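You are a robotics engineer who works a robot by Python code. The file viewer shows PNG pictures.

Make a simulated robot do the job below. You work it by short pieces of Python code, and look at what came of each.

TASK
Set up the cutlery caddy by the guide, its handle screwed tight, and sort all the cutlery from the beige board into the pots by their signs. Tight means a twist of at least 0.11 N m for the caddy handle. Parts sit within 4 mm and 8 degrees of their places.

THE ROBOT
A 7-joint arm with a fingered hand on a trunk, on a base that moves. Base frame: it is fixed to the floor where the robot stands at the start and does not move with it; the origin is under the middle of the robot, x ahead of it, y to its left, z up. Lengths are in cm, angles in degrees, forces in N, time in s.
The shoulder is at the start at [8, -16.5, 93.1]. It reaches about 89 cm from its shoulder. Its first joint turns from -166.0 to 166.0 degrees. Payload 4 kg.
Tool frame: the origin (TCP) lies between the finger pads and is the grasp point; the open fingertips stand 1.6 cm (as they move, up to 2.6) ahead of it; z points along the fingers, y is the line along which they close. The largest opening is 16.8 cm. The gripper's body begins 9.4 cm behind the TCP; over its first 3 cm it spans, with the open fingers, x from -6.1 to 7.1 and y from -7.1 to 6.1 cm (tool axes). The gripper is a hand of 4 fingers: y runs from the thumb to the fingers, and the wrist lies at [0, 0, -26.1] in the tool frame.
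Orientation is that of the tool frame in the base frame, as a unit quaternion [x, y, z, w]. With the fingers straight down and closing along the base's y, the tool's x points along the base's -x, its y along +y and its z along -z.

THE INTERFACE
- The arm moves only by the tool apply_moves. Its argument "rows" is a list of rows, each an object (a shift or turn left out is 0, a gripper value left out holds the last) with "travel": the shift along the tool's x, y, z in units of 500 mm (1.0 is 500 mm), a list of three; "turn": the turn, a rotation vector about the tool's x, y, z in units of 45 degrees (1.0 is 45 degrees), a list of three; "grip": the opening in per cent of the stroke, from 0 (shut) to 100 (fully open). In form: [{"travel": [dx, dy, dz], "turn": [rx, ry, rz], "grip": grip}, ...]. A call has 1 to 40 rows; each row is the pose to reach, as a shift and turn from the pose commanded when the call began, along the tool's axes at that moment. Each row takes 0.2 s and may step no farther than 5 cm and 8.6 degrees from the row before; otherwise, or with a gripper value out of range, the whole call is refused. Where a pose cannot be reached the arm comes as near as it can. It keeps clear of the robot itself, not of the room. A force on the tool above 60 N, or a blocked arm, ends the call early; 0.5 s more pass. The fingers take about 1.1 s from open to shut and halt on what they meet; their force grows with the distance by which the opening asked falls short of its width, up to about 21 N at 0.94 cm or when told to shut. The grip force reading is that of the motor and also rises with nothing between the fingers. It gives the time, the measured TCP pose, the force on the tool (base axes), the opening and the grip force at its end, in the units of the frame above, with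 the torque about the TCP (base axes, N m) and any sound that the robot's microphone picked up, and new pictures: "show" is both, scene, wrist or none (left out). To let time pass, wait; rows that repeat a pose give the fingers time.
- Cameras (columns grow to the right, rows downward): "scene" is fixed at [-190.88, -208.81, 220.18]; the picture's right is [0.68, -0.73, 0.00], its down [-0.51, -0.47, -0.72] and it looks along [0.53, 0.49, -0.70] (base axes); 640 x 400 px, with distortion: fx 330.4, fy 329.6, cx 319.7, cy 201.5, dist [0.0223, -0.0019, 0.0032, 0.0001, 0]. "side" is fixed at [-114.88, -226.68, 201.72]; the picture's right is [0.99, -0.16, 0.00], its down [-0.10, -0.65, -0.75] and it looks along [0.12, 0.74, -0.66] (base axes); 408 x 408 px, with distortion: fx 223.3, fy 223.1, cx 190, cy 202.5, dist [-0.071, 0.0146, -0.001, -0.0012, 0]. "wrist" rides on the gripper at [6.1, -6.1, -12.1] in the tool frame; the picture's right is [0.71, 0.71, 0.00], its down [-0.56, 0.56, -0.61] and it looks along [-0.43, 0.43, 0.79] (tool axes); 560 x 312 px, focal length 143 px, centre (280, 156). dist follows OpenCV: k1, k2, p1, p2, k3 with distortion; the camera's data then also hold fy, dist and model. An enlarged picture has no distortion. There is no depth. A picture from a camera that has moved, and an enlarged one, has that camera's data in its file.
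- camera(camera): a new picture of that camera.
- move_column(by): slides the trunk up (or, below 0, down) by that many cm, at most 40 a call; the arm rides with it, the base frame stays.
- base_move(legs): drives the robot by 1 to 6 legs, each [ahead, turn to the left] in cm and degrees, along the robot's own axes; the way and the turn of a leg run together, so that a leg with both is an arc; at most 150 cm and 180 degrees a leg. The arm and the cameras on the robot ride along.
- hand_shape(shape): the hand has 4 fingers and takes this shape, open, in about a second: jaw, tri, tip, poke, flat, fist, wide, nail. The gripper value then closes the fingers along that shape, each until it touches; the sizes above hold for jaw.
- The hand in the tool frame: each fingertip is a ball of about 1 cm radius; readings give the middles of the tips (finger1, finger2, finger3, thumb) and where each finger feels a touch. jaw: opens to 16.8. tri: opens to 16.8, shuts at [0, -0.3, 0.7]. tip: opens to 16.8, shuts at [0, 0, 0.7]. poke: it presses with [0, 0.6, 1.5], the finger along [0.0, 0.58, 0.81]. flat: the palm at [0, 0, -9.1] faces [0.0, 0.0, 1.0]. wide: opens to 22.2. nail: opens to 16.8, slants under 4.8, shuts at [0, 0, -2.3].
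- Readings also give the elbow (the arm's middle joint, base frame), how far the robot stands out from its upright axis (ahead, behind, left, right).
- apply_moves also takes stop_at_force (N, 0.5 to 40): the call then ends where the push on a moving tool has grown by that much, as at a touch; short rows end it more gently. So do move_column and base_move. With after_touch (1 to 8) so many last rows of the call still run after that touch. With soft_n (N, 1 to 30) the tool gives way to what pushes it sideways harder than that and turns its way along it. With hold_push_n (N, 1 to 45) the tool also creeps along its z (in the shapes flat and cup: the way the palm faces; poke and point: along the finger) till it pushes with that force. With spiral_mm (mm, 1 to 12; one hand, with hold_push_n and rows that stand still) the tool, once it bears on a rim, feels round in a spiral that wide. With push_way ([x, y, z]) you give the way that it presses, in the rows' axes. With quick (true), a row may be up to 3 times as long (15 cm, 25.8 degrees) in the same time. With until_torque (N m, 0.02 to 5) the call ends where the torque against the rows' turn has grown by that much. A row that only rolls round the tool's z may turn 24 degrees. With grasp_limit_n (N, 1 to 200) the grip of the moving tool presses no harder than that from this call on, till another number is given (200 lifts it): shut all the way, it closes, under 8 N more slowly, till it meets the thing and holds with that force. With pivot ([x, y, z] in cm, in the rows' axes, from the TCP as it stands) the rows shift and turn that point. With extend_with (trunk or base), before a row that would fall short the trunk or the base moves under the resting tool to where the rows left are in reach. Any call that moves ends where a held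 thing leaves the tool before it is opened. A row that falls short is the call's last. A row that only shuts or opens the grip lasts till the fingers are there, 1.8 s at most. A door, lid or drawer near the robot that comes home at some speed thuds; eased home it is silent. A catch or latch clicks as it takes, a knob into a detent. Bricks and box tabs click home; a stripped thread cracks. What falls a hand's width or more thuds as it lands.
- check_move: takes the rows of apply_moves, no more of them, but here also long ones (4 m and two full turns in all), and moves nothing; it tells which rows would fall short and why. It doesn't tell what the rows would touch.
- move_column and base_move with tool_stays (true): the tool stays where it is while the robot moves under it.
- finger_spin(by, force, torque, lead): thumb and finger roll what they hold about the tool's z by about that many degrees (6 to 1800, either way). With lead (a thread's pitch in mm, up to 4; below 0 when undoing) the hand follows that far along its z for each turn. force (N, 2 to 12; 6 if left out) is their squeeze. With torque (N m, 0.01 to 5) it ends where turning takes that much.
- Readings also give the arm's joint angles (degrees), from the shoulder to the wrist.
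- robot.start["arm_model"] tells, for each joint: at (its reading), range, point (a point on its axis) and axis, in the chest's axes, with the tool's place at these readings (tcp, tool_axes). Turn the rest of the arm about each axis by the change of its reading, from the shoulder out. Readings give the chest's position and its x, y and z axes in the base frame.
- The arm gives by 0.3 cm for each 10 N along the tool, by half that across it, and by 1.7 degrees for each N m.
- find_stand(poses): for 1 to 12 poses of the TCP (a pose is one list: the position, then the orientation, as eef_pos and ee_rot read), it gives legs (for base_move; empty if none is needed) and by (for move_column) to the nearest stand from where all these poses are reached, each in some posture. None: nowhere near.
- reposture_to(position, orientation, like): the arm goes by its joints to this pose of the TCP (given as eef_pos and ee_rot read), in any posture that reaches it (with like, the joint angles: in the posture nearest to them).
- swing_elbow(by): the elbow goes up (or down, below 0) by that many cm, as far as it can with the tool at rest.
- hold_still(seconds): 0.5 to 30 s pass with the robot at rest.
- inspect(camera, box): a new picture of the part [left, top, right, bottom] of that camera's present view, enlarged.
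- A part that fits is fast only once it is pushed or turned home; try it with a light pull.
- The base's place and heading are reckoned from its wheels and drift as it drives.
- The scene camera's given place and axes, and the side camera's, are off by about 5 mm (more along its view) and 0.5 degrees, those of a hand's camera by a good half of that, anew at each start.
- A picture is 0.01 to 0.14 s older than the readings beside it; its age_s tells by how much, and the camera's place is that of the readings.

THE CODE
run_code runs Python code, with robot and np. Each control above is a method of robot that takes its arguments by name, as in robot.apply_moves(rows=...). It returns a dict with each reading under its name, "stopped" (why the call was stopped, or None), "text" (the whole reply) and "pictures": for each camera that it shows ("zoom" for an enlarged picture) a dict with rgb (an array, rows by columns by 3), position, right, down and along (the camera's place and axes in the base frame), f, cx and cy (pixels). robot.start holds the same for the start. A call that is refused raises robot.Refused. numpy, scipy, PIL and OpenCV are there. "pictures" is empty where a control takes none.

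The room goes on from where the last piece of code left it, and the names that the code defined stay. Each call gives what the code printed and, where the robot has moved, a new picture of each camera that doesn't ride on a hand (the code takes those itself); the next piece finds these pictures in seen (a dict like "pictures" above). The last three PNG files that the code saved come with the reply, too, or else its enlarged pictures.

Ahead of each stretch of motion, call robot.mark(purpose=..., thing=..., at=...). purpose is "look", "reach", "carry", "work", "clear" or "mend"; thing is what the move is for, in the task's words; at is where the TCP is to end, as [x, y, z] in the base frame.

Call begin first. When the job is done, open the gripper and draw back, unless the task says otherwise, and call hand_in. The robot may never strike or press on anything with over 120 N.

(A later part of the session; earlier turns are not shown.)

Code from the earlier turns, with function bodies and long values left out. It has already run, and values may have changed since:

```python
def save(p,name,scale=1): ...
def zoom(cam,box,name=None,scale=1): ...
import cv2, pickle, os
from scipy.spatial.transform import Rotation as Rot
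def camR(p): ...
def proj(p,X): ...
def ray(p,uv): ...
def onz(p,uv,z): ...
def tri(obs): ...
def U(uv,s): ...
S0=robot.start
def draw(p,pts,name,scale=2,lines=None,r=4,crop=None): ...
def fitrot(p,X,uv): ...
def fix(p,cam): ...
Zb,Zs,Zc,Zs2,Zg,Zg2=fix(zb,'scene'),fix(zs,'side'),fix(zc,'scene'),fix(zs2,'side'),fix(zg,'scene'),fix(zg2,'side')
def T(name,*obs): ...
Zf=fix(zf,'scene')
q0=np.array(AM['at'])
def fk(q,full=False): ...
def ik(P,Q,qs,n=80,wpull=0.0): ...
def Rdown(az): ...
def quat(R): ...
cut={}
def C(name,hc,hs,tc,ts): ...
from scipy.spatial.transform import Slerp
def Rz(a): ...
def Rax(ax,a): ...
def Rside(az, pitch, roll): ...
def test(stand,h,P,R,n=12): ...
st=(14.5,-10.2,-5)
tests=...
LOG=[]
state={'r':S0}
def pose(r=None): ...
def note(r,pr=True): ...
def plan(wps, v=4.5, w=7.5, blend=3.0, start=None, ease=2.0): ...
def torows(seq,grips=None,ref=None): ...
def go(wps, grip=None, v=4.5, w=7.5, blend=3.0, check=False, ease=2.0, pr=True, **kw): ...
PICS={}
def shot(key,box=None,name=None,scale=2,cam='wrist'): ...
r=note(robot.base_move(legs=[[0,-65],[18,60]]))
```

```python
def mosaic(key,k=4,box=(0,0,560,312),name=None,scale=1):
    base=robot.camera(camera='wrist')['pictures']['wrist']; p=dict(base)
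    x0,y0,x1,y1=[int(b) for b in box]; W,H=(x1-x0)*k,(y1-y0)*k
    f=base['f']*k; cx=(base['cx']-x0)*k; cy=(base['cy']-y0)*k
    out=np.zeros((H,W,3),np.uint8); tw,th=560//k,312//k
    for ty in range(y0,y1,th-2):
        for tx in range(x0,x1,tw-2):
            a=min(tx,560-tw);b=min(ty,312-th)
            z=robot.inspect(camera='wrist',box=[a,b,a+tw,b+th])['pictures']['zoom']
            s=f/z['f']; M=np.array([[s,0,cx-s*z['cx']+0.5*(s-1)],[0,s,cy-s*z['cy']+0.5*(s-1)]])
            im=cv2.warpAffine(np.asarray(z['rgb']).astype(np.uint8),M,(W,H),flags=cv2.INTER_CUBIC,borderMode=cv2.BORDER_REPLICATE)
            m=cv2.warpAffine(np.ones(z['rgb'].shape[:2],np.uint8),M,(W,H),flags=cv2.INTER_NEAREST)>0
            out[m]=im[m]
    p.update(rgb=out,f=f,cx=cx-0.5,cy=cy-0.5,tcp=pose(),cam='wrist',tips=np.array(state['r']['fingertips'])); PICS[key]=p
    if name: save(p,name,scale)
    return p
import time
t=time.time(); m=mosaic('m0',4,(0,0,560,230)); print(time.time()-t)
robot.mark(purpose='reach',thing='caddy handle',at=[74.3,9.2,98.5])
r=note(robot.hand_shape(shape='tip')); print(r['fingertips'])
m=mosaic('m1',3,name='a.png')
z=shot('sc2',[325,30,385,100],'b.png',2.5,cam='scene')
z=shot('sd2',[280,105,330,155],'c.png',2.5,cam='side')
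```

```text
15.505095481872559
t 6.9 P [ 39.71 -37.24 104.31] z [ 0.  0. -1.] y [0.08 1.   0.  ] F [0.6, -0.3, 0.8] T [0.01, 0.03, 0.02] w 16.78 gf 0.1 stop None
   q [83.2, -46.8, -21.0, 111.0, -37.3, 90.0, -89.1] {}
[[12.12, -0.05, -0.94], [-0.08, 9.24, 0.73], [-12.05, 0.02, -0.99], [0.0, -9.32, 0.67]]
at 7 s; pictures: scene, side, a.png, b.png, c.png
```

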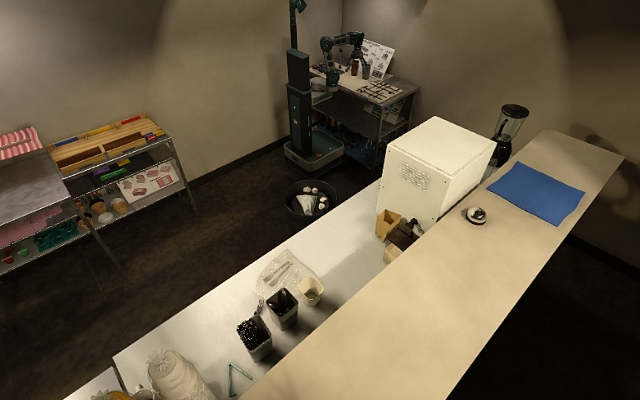

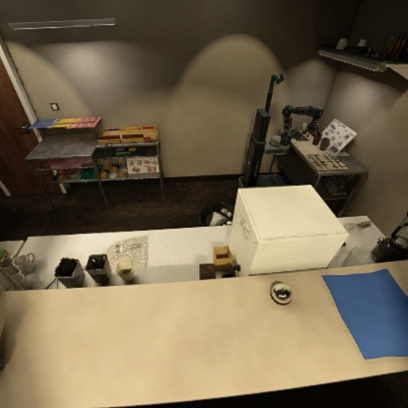

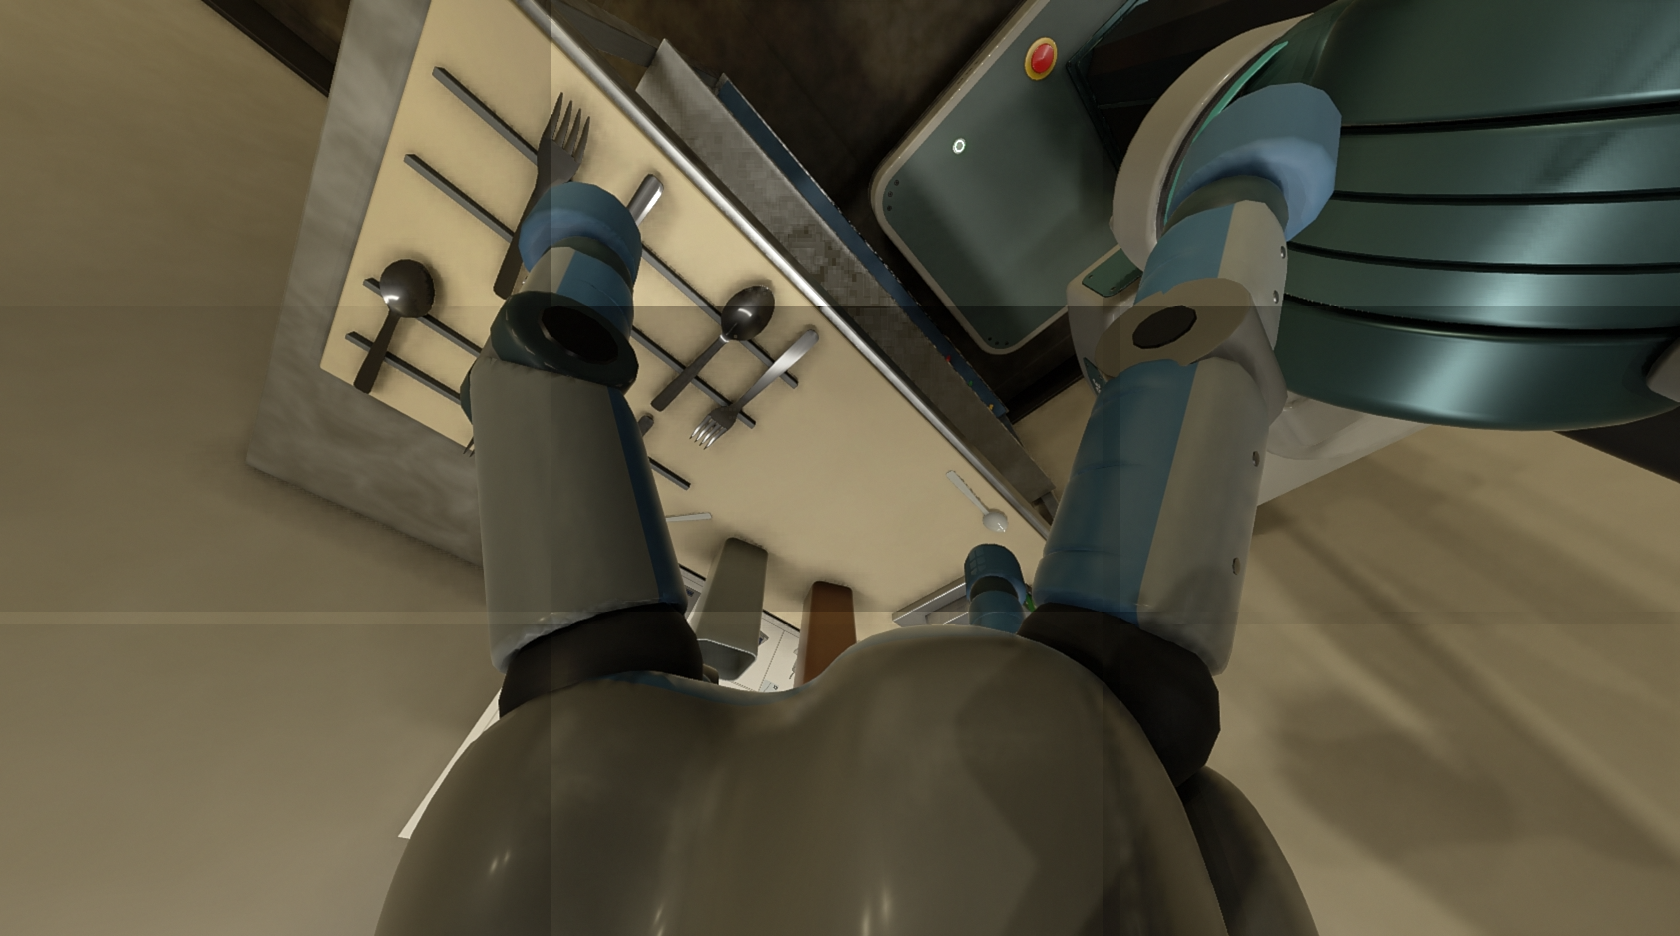

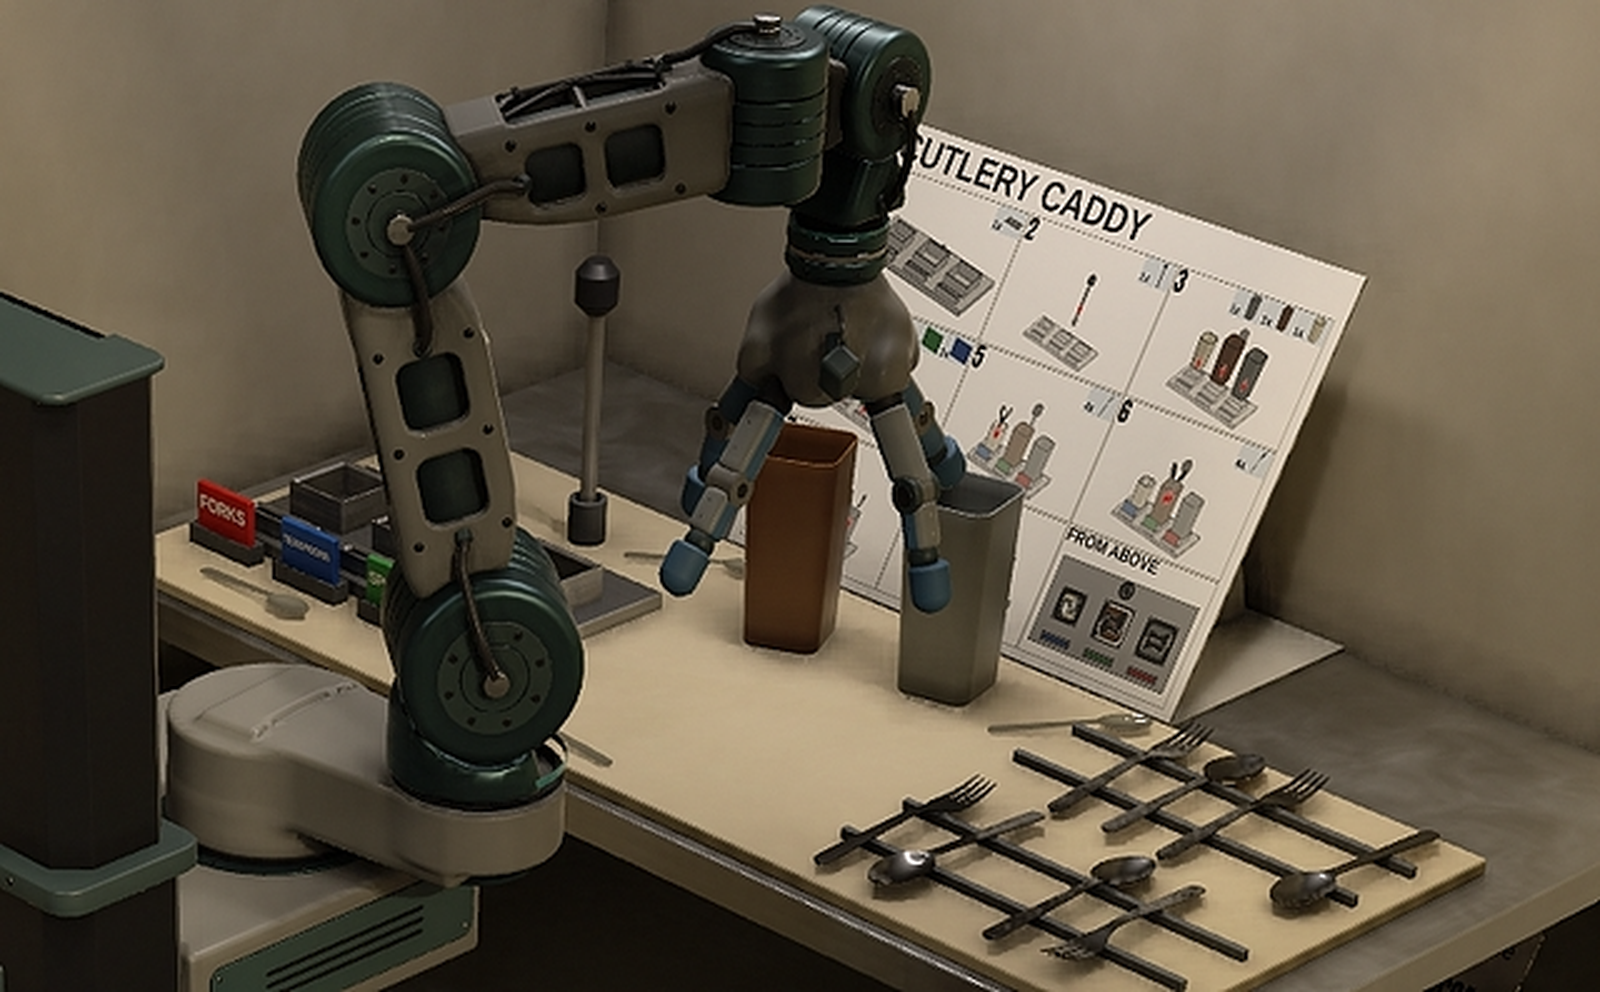

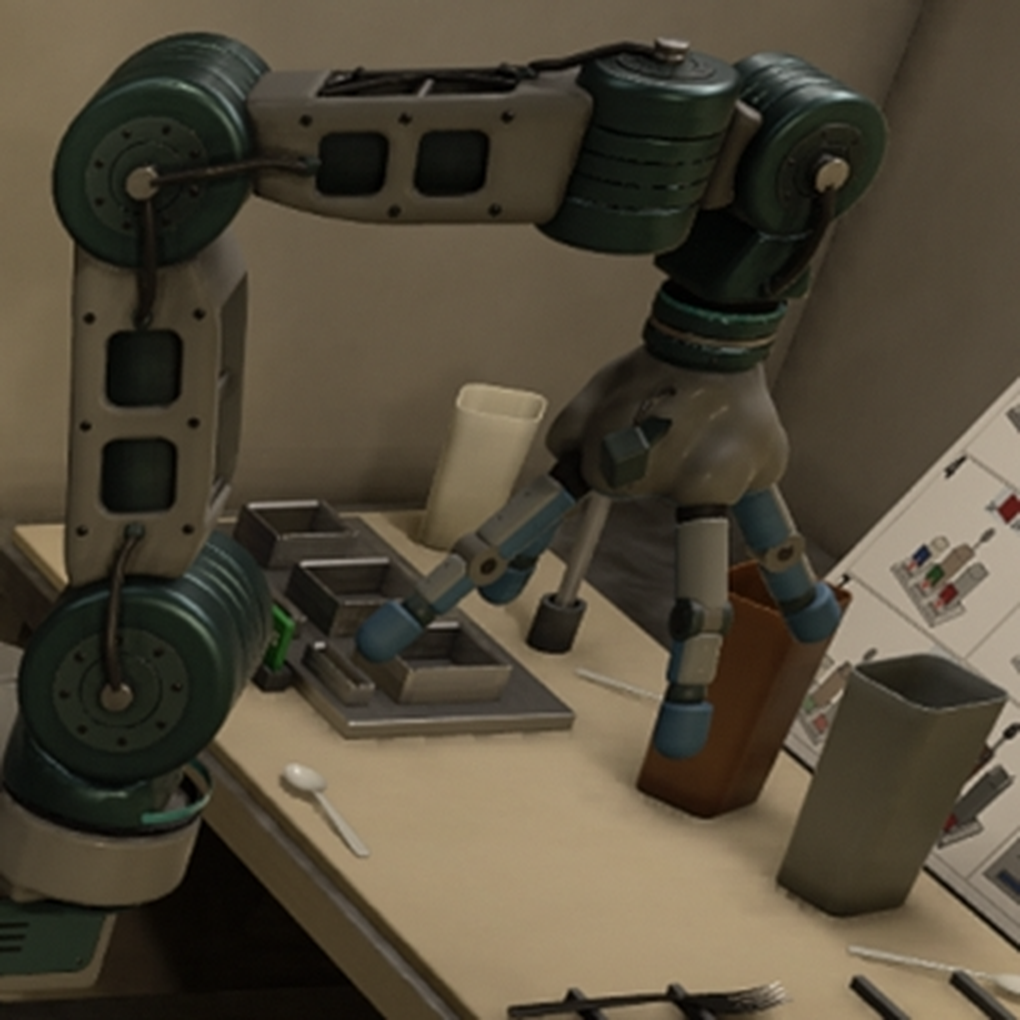

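```python
robot.mark(purpose='reach',thing='caddy handle',at=[74.3,9.2,98.5])
r=go([([58,-7,105.5],Rdown(-12))])
m=mosaic('A',4,(140,20,420,235),name='a.png',scale=1.4)
```

```text
t 9.5 P [ 58.09  -6.83 105.64] z [ 0. -0. -1.] y [ 0.2   0.98 -0.  ] F [-0.3, 0.4, -0.3] T [-0.01, 0.02, -0.01] w 16.78 gf 0.1 stop None
   q [41.7, -74.2, -3.1, 91.7, -9.5, 91.4, -40.6] {"joints allow a turn about the tool's z of": [240.0, -140.0]}
at 9 s; pictures: scene, side, a.png
```

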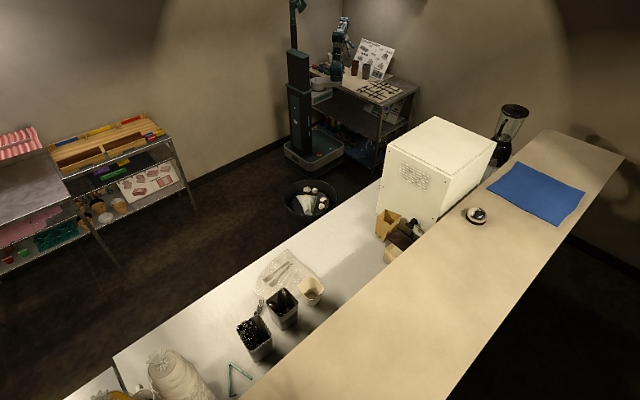

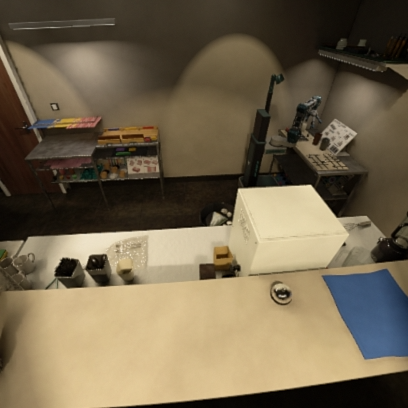

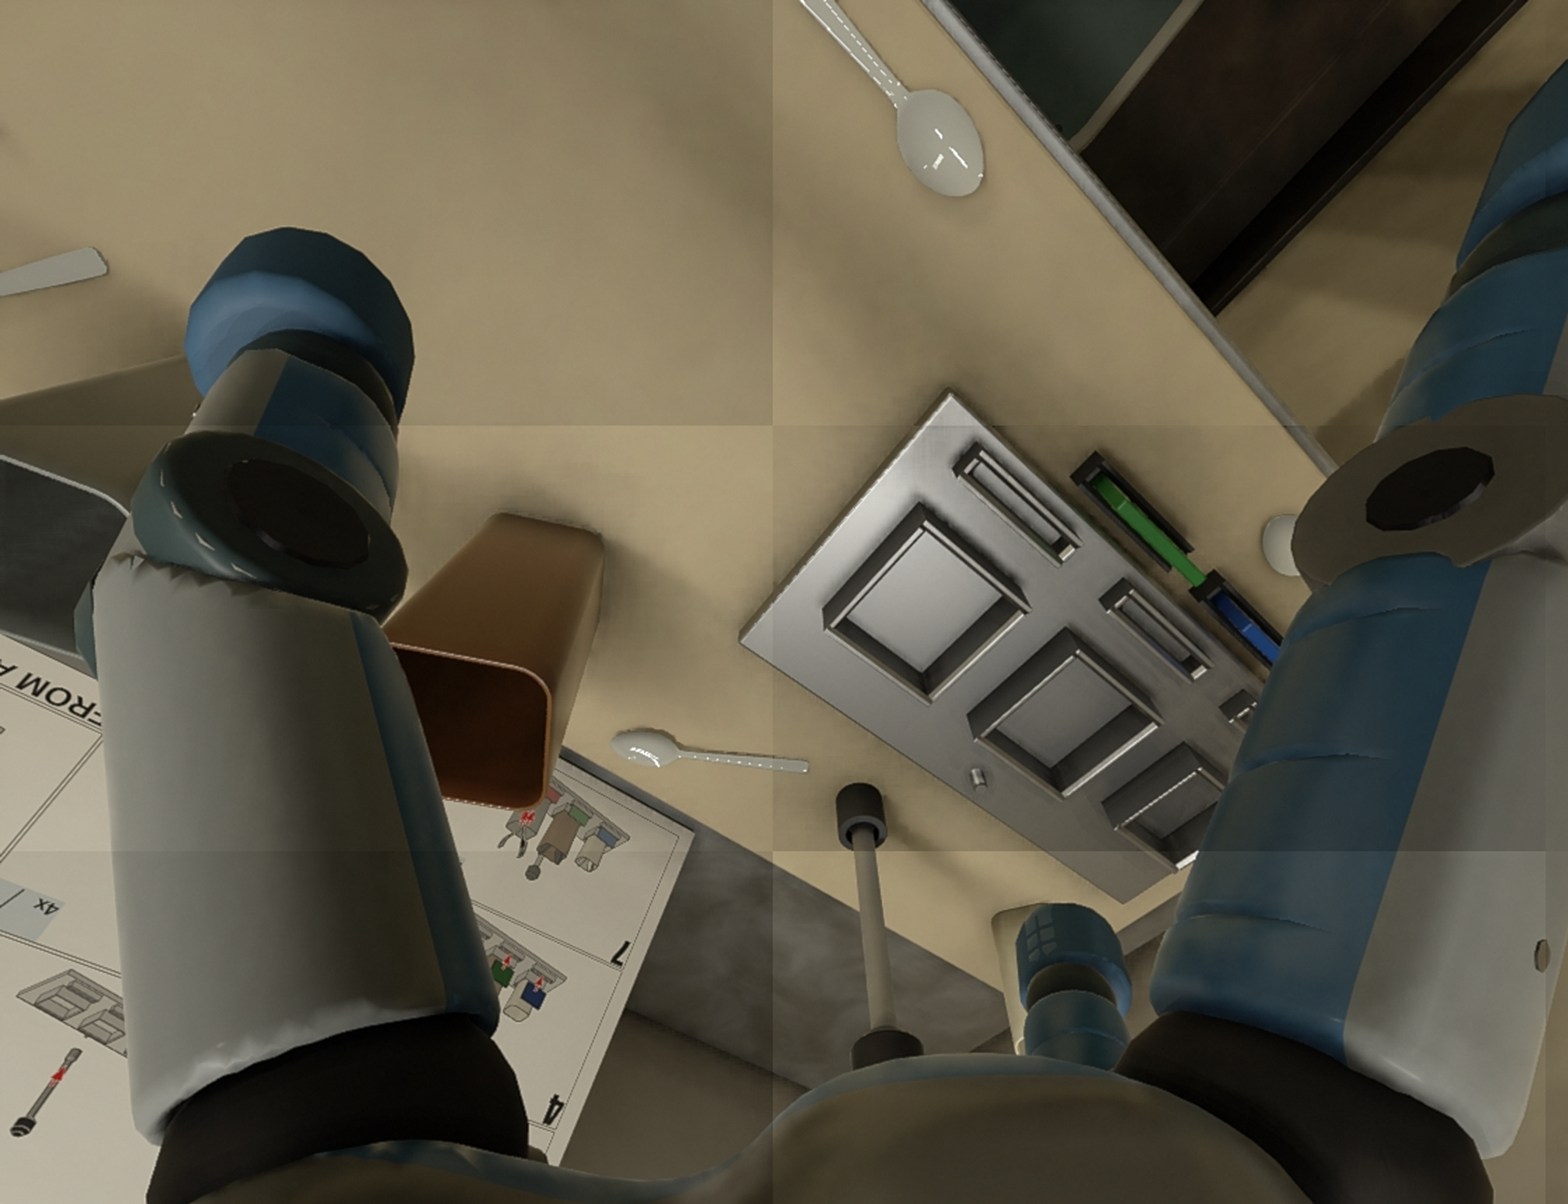

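```python
m=mosaic('A6',6,(250,80,380,215))
r=go([([67,5,105.5],Rdown(-30))])
m=mosaic('B',4,(140,0,420,235),name='a.png',scale=1.4)
```

```text
t 11.0 P [ 66.98   5.11 105.47] z [-0.  0. -1.] y [0.5  0.87 0.  ] F [0.3, -0.7, -1.0] T [-0.01, 0.02, 0.0] w 16.78 gf 0.1 stop None
   q [20.7, -60.5, 16.3, 68.3, 2.8, 95.5, -27.4] {"joints allow a turn about the tool's z of": [200.0, -150.0]}
at 11 s; pictures: scene, side, a.png
```

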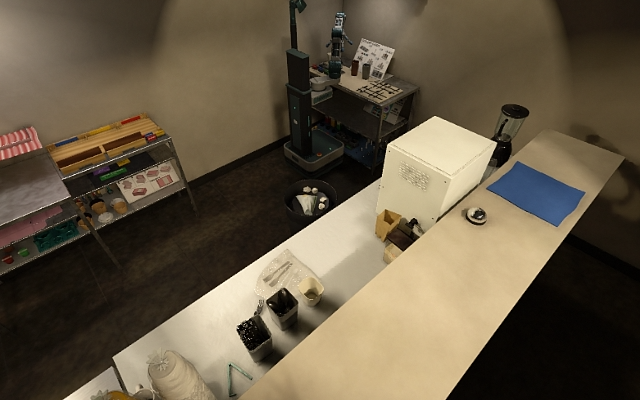

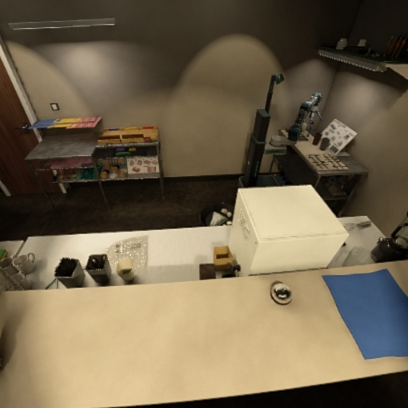

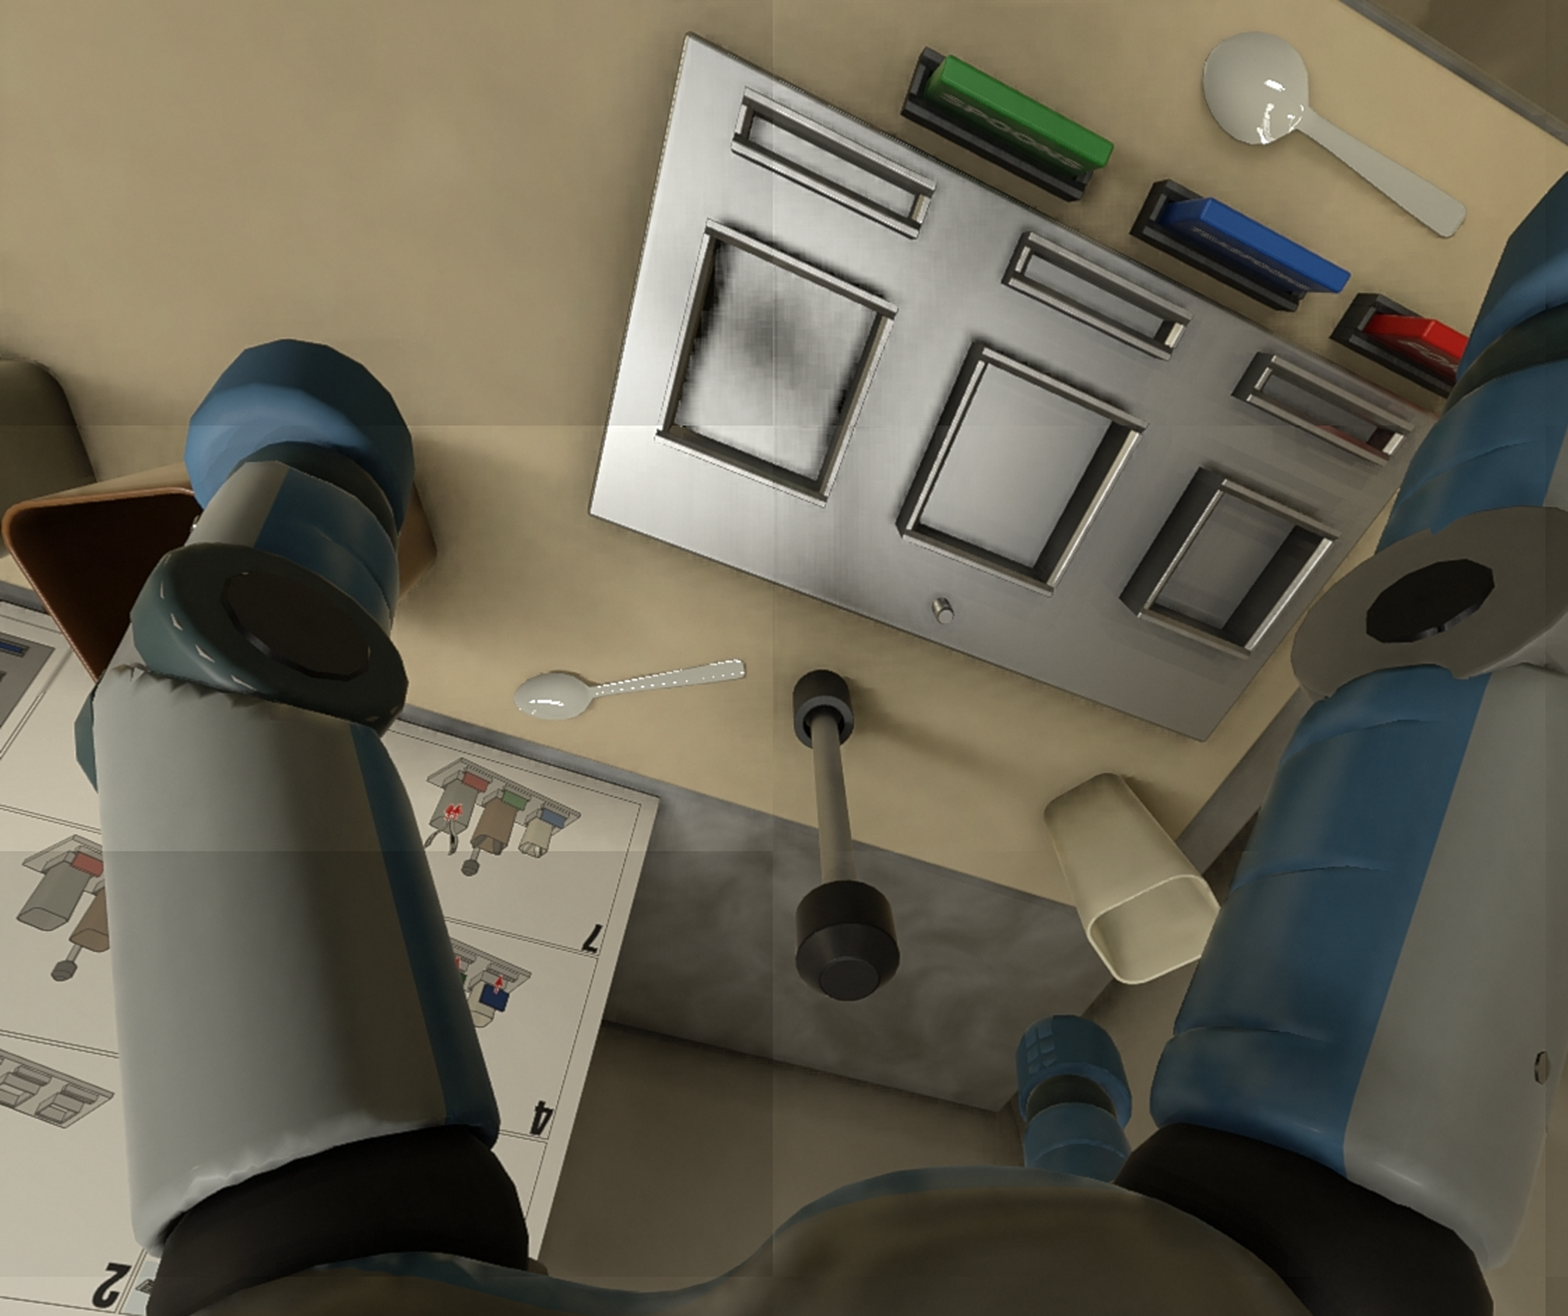

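```python
m=mosaic('B6',6,(230,0,410,190))
A,B=PICS['A'],PICS['B']
OBS={}
def ob(name,key,uv,s): OBS.setdefault(name,{})[key]=U(uv,s)
pairs={'base_nr':((950,394),(688,37)),'base_fr':((741,641),(590,513)),'base_fl':((1123,902),(1205,740)),
's3_nr':((925,520),(706,227)),'s3_fr':((823,628),(656,434)),'s3_fl':((931,702),(825,505)),'s3_nl':((1032,609),(899,311)),
's2_nr':((1078,648),(981,345)),'s2_fr':((973,740),(901,535)),'s2_fl':((1064,799),(1051,595)),'s2_nl':((1164,727),(1147,425)),
's1_nr':((1200,765),(1224,478)),'s1_fr':((1113,828),(1136,616)),
'l3_nr':((981,450),(744,97)),'l3_fr':((955,475),(731,151)),'l3_fl':((1061,562),(916,238)),'l3_nl':((1081,545),(937,187)),
'l2_fl':((1194,680),(1169,360)),'l2_nl':((1211,665),(1191,316)),
'stud':((980,782),(945,616)),'holder':((862,829),(824,720)),'tsp3end':((808,767),(745,668)),'guideBL':((693,831),(659,798))}
for k,(a,b) in pairs.items():
    ob(k,'A',a,1.4); ob(k,'B',b,1.4); T(k,(A,a,1.4),(B,b,1.4))
print('knob top', [onz(B,U((849,977),1.4),z) for z in (99.5,100,100.5)])
save(PICS['A6'],'a.png',2); save(PICS['B6'],'b.png',1.5)
```

```text
base_nr [54.26 -1.39 81.77] [0.07 0.07]
base_fr [69.02 -2.62 81.99] [0.11 0.11]
base_fl [71.77 28.45 81.84] [0.04 0.04]
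s3_nr [58.58  0.32 84.11] [0.16 0.16]
s3_fr [65.07 -0.3  84.22] [0. 0.]
s3_fl [65.64  6.54 84.2 ] [0.15 0.15]
s3_nl [59.08  7.16 84.11] [0.1 0.1]
s2_nr [59.26 10.18 84.52] [0.09 0.09]
s2_fr [65.94  9.65 84.63] [0.01 0.01]
s2_fl [66.5  16.65 84.28] [0.15 0.15]
s2_nl [59.95 16.87 84.9 ] [0.04 0.04]
s1_nr [60.78 20.99 84.22] [0.06 0.06]
s1_fr [66.41 20.46 84.36] [0.07 0.07]
l3_nr [55.17  0.73 83.05] [0.15 0.15]
l3_fr [56.55  0.59 82.9 ] [0.09 0.09]
l3_fl [56.96  7.2  82.94] [0.18 0.18]
l3_nl [55.7   7.28 83.22] [0.03 0.03]
l2_fl [57.81 17.46 82.9 ] [0.18 0.18]
l2_nl [56.58 17.28 83.22] [0.03 0.03]
stud [68.99 13.21 82.62] [0.14 0.14]
holder [74.91  9.31 83.48] [0.07 0.07]
tsp3end [74.46  5.28 80.98] [0.06 0.06]
guideBL [83.49  2.54 80.03] [0.09 0.09]
knob top [array([75.81,  9.66, 99.5 ]), array([ 75.34,   9.47, 100.  ]), array([ 74.87,   9.28, 100.5 ])]
at 11 s; pictures: a.png, b.png
```

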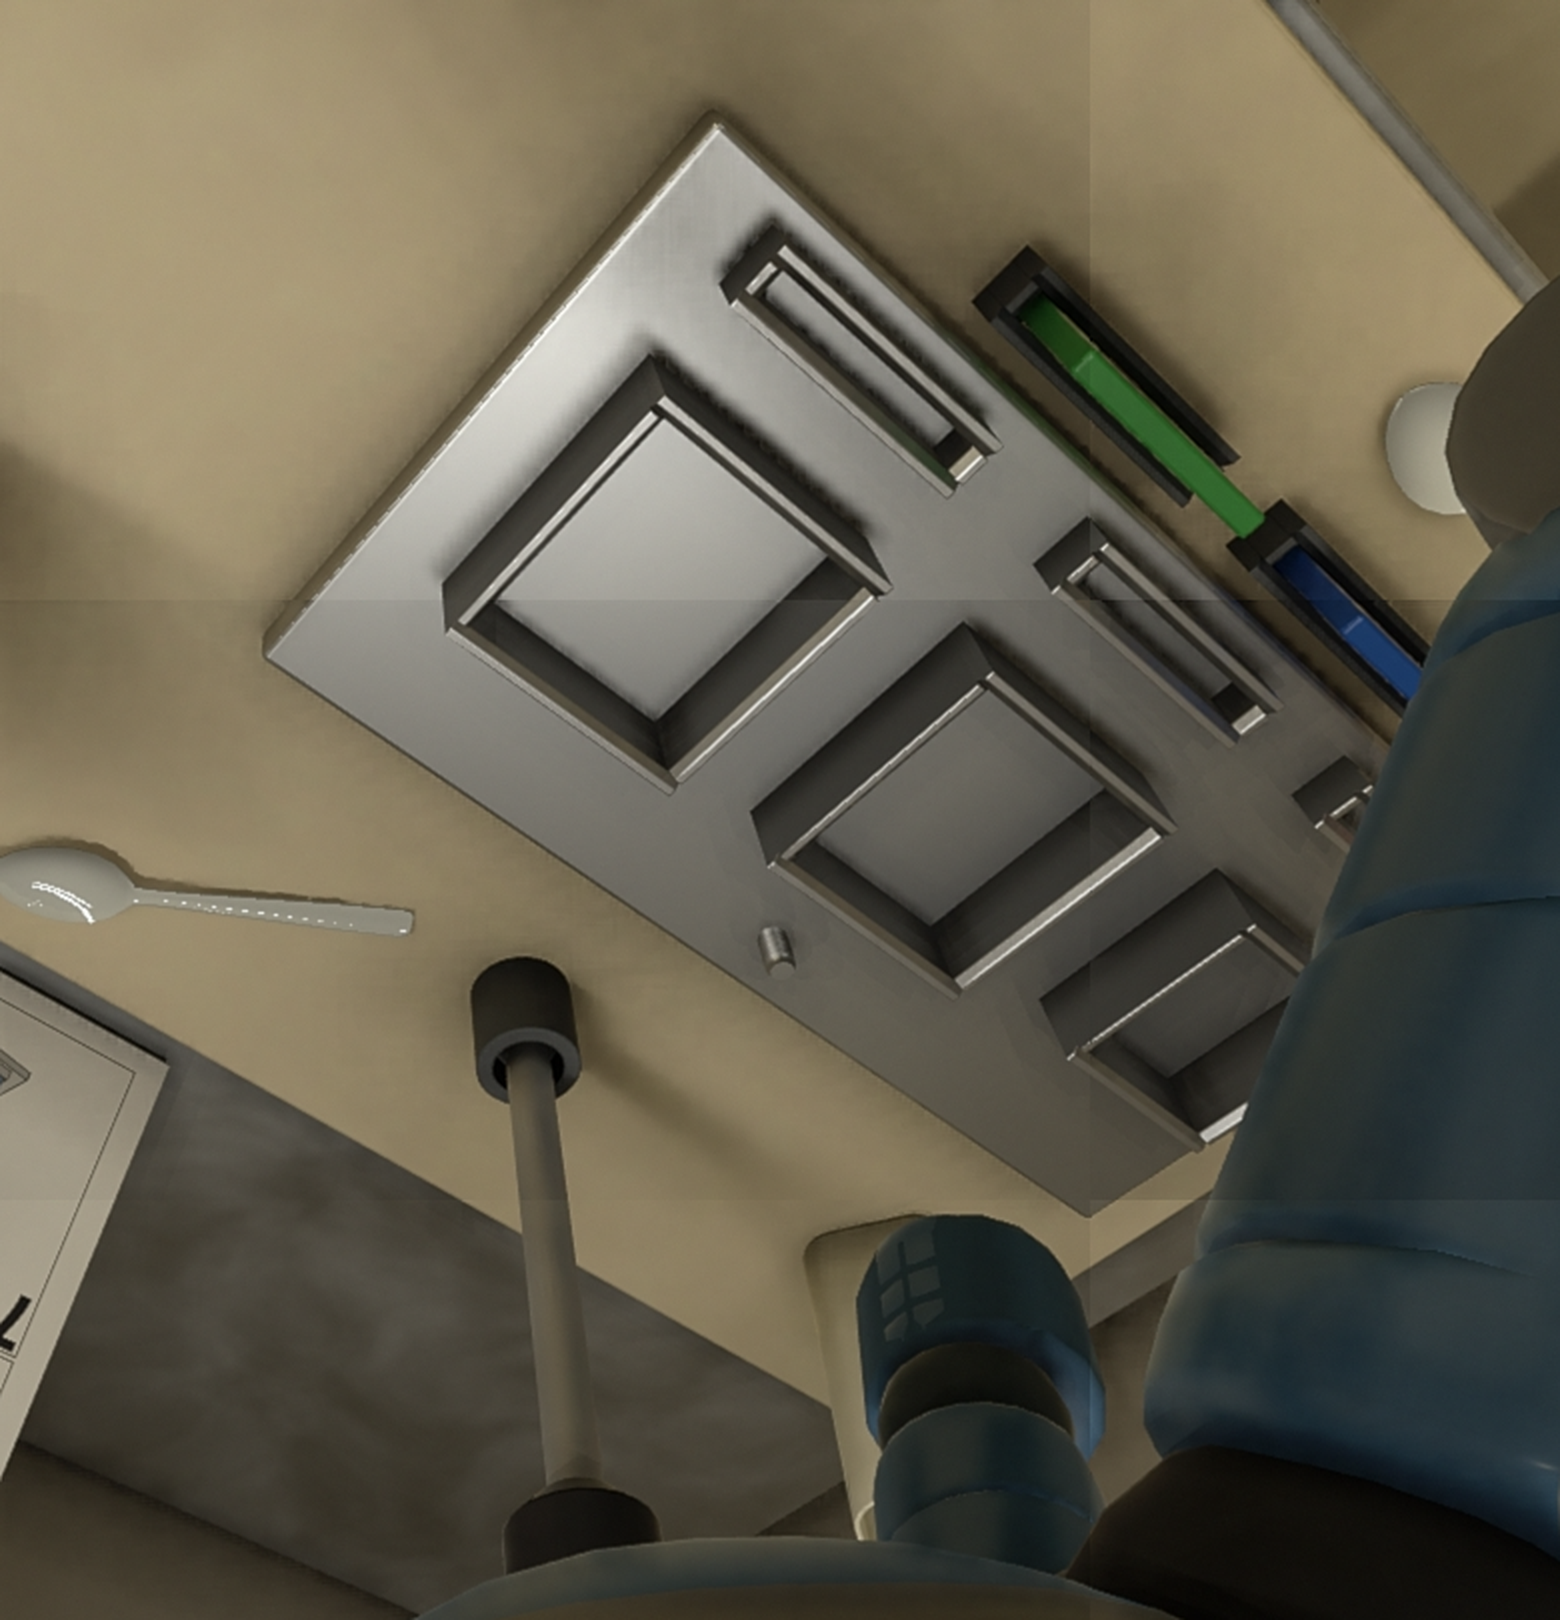

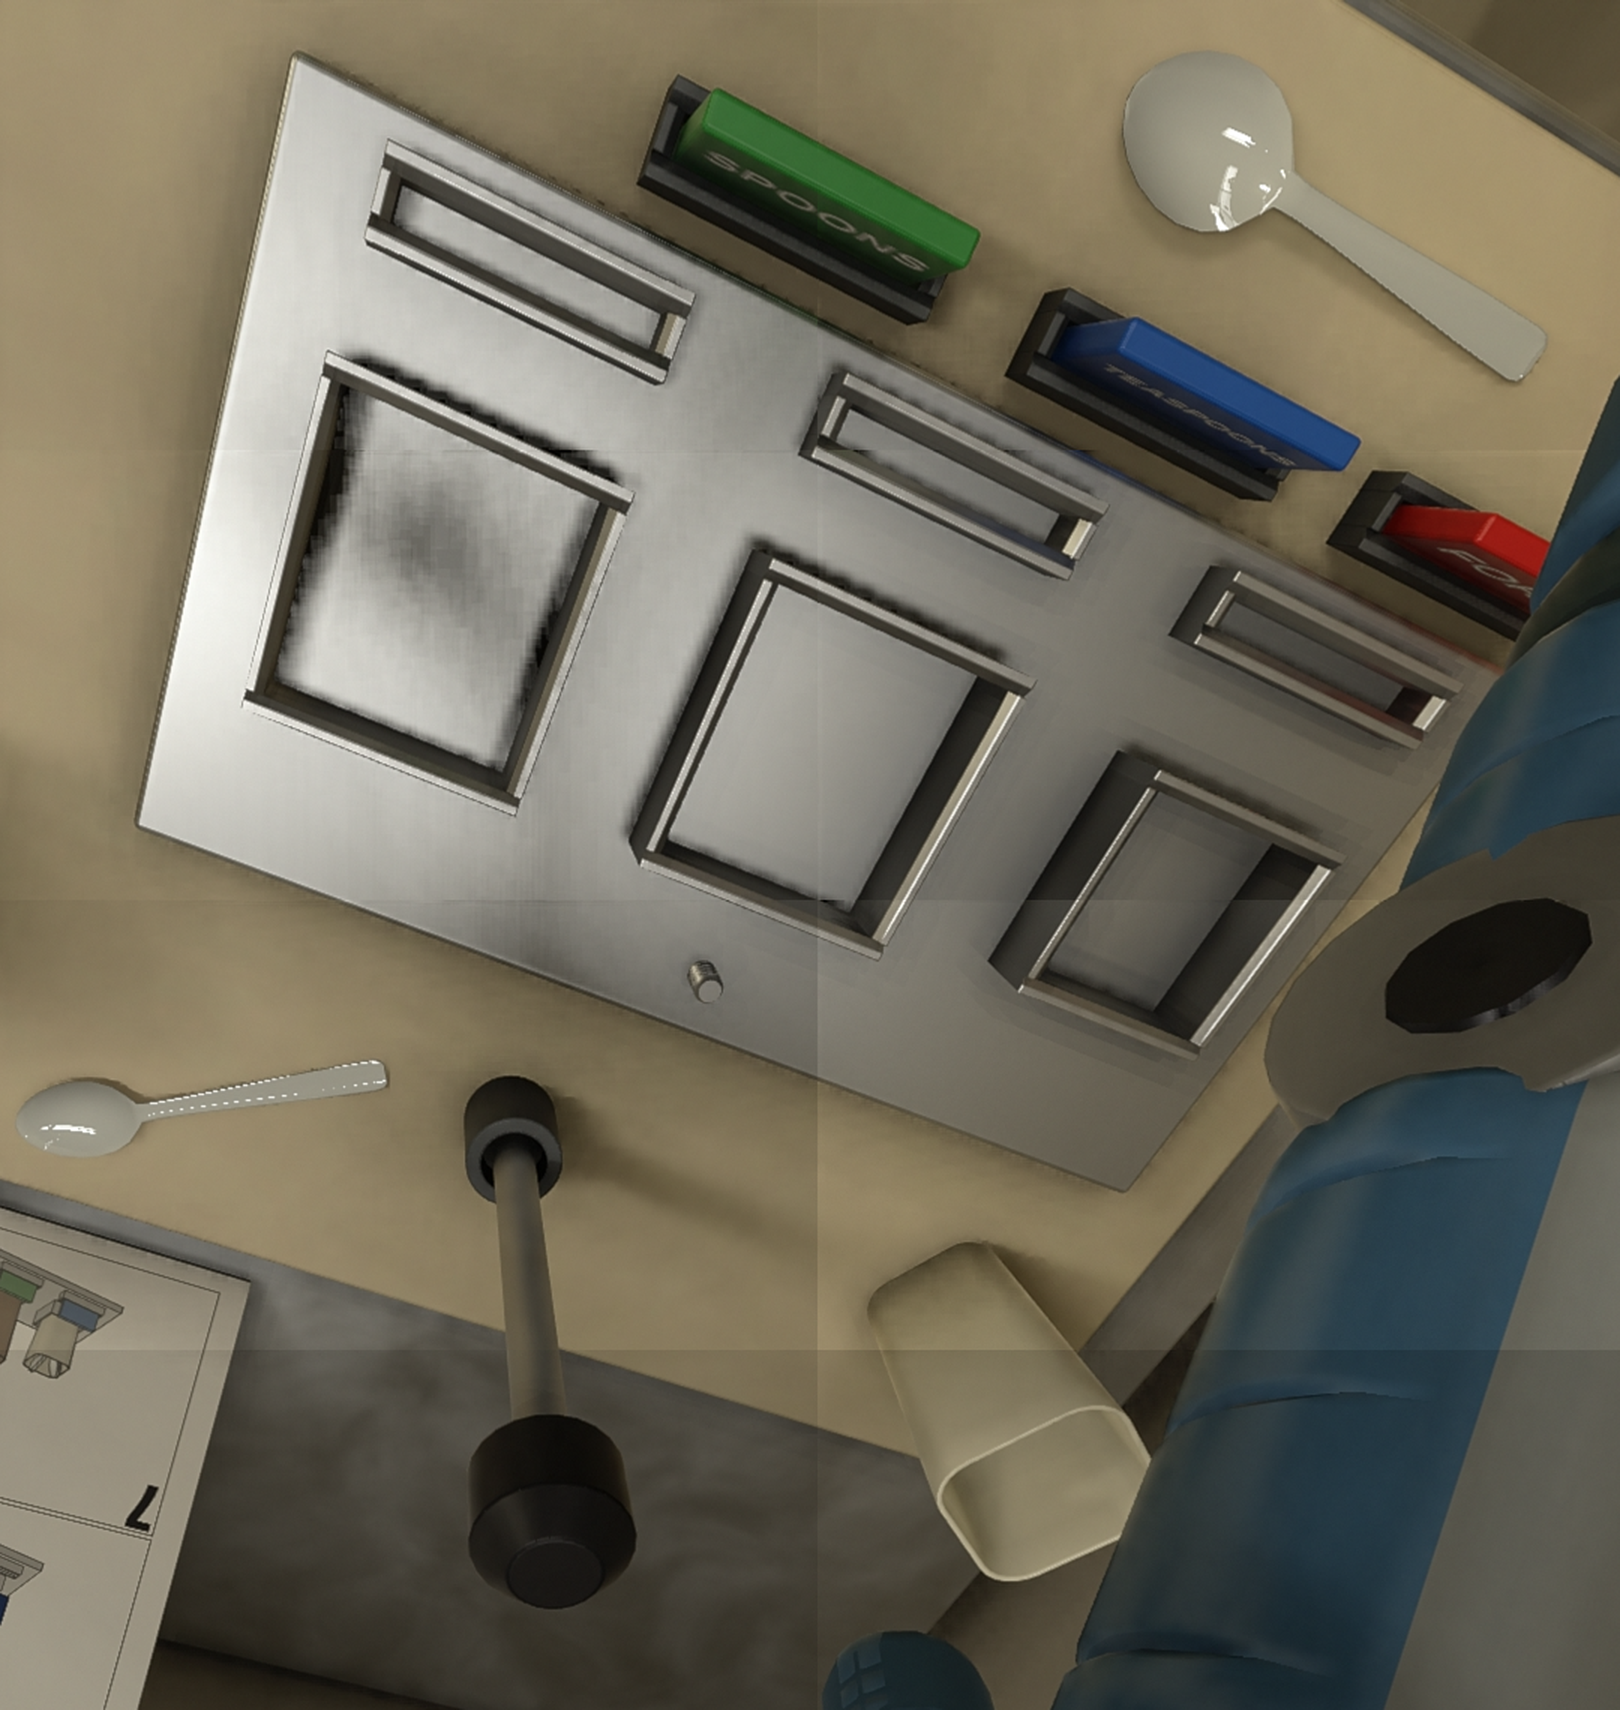

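```python
r=go([([74.9,9.3,103.8],Rdown(-50))],grip=45)
print(r['fingertips'])
m=mosaic('C',4,(140,0,440,235),name='a.png',scale=1.3)
```

```text
t 12.5 P [ 74.72   9.15 103.77] z [ 0.   -0.01 -1.  ] y [ 0.77  0.64 -0.  ] F [0.3, -0.5, -0.3] T [-0.02, -0.03, -0.01] w 8.17 gf 1.9 stop None
   q [5.7, -40.0, 31.8, 48.5, -2.6, 99.9, -7.3] {"joints allow a turn about the tool's z of": [180.0, -160.0]}
[[12.33, -0.01, -1.17], [-0.06, 5.08, 0.79], [-12.44, 0.0, -1.19], [-0.06, -5.0, 0.67]]
at 13 s; pictures: scene, side, a.png
```

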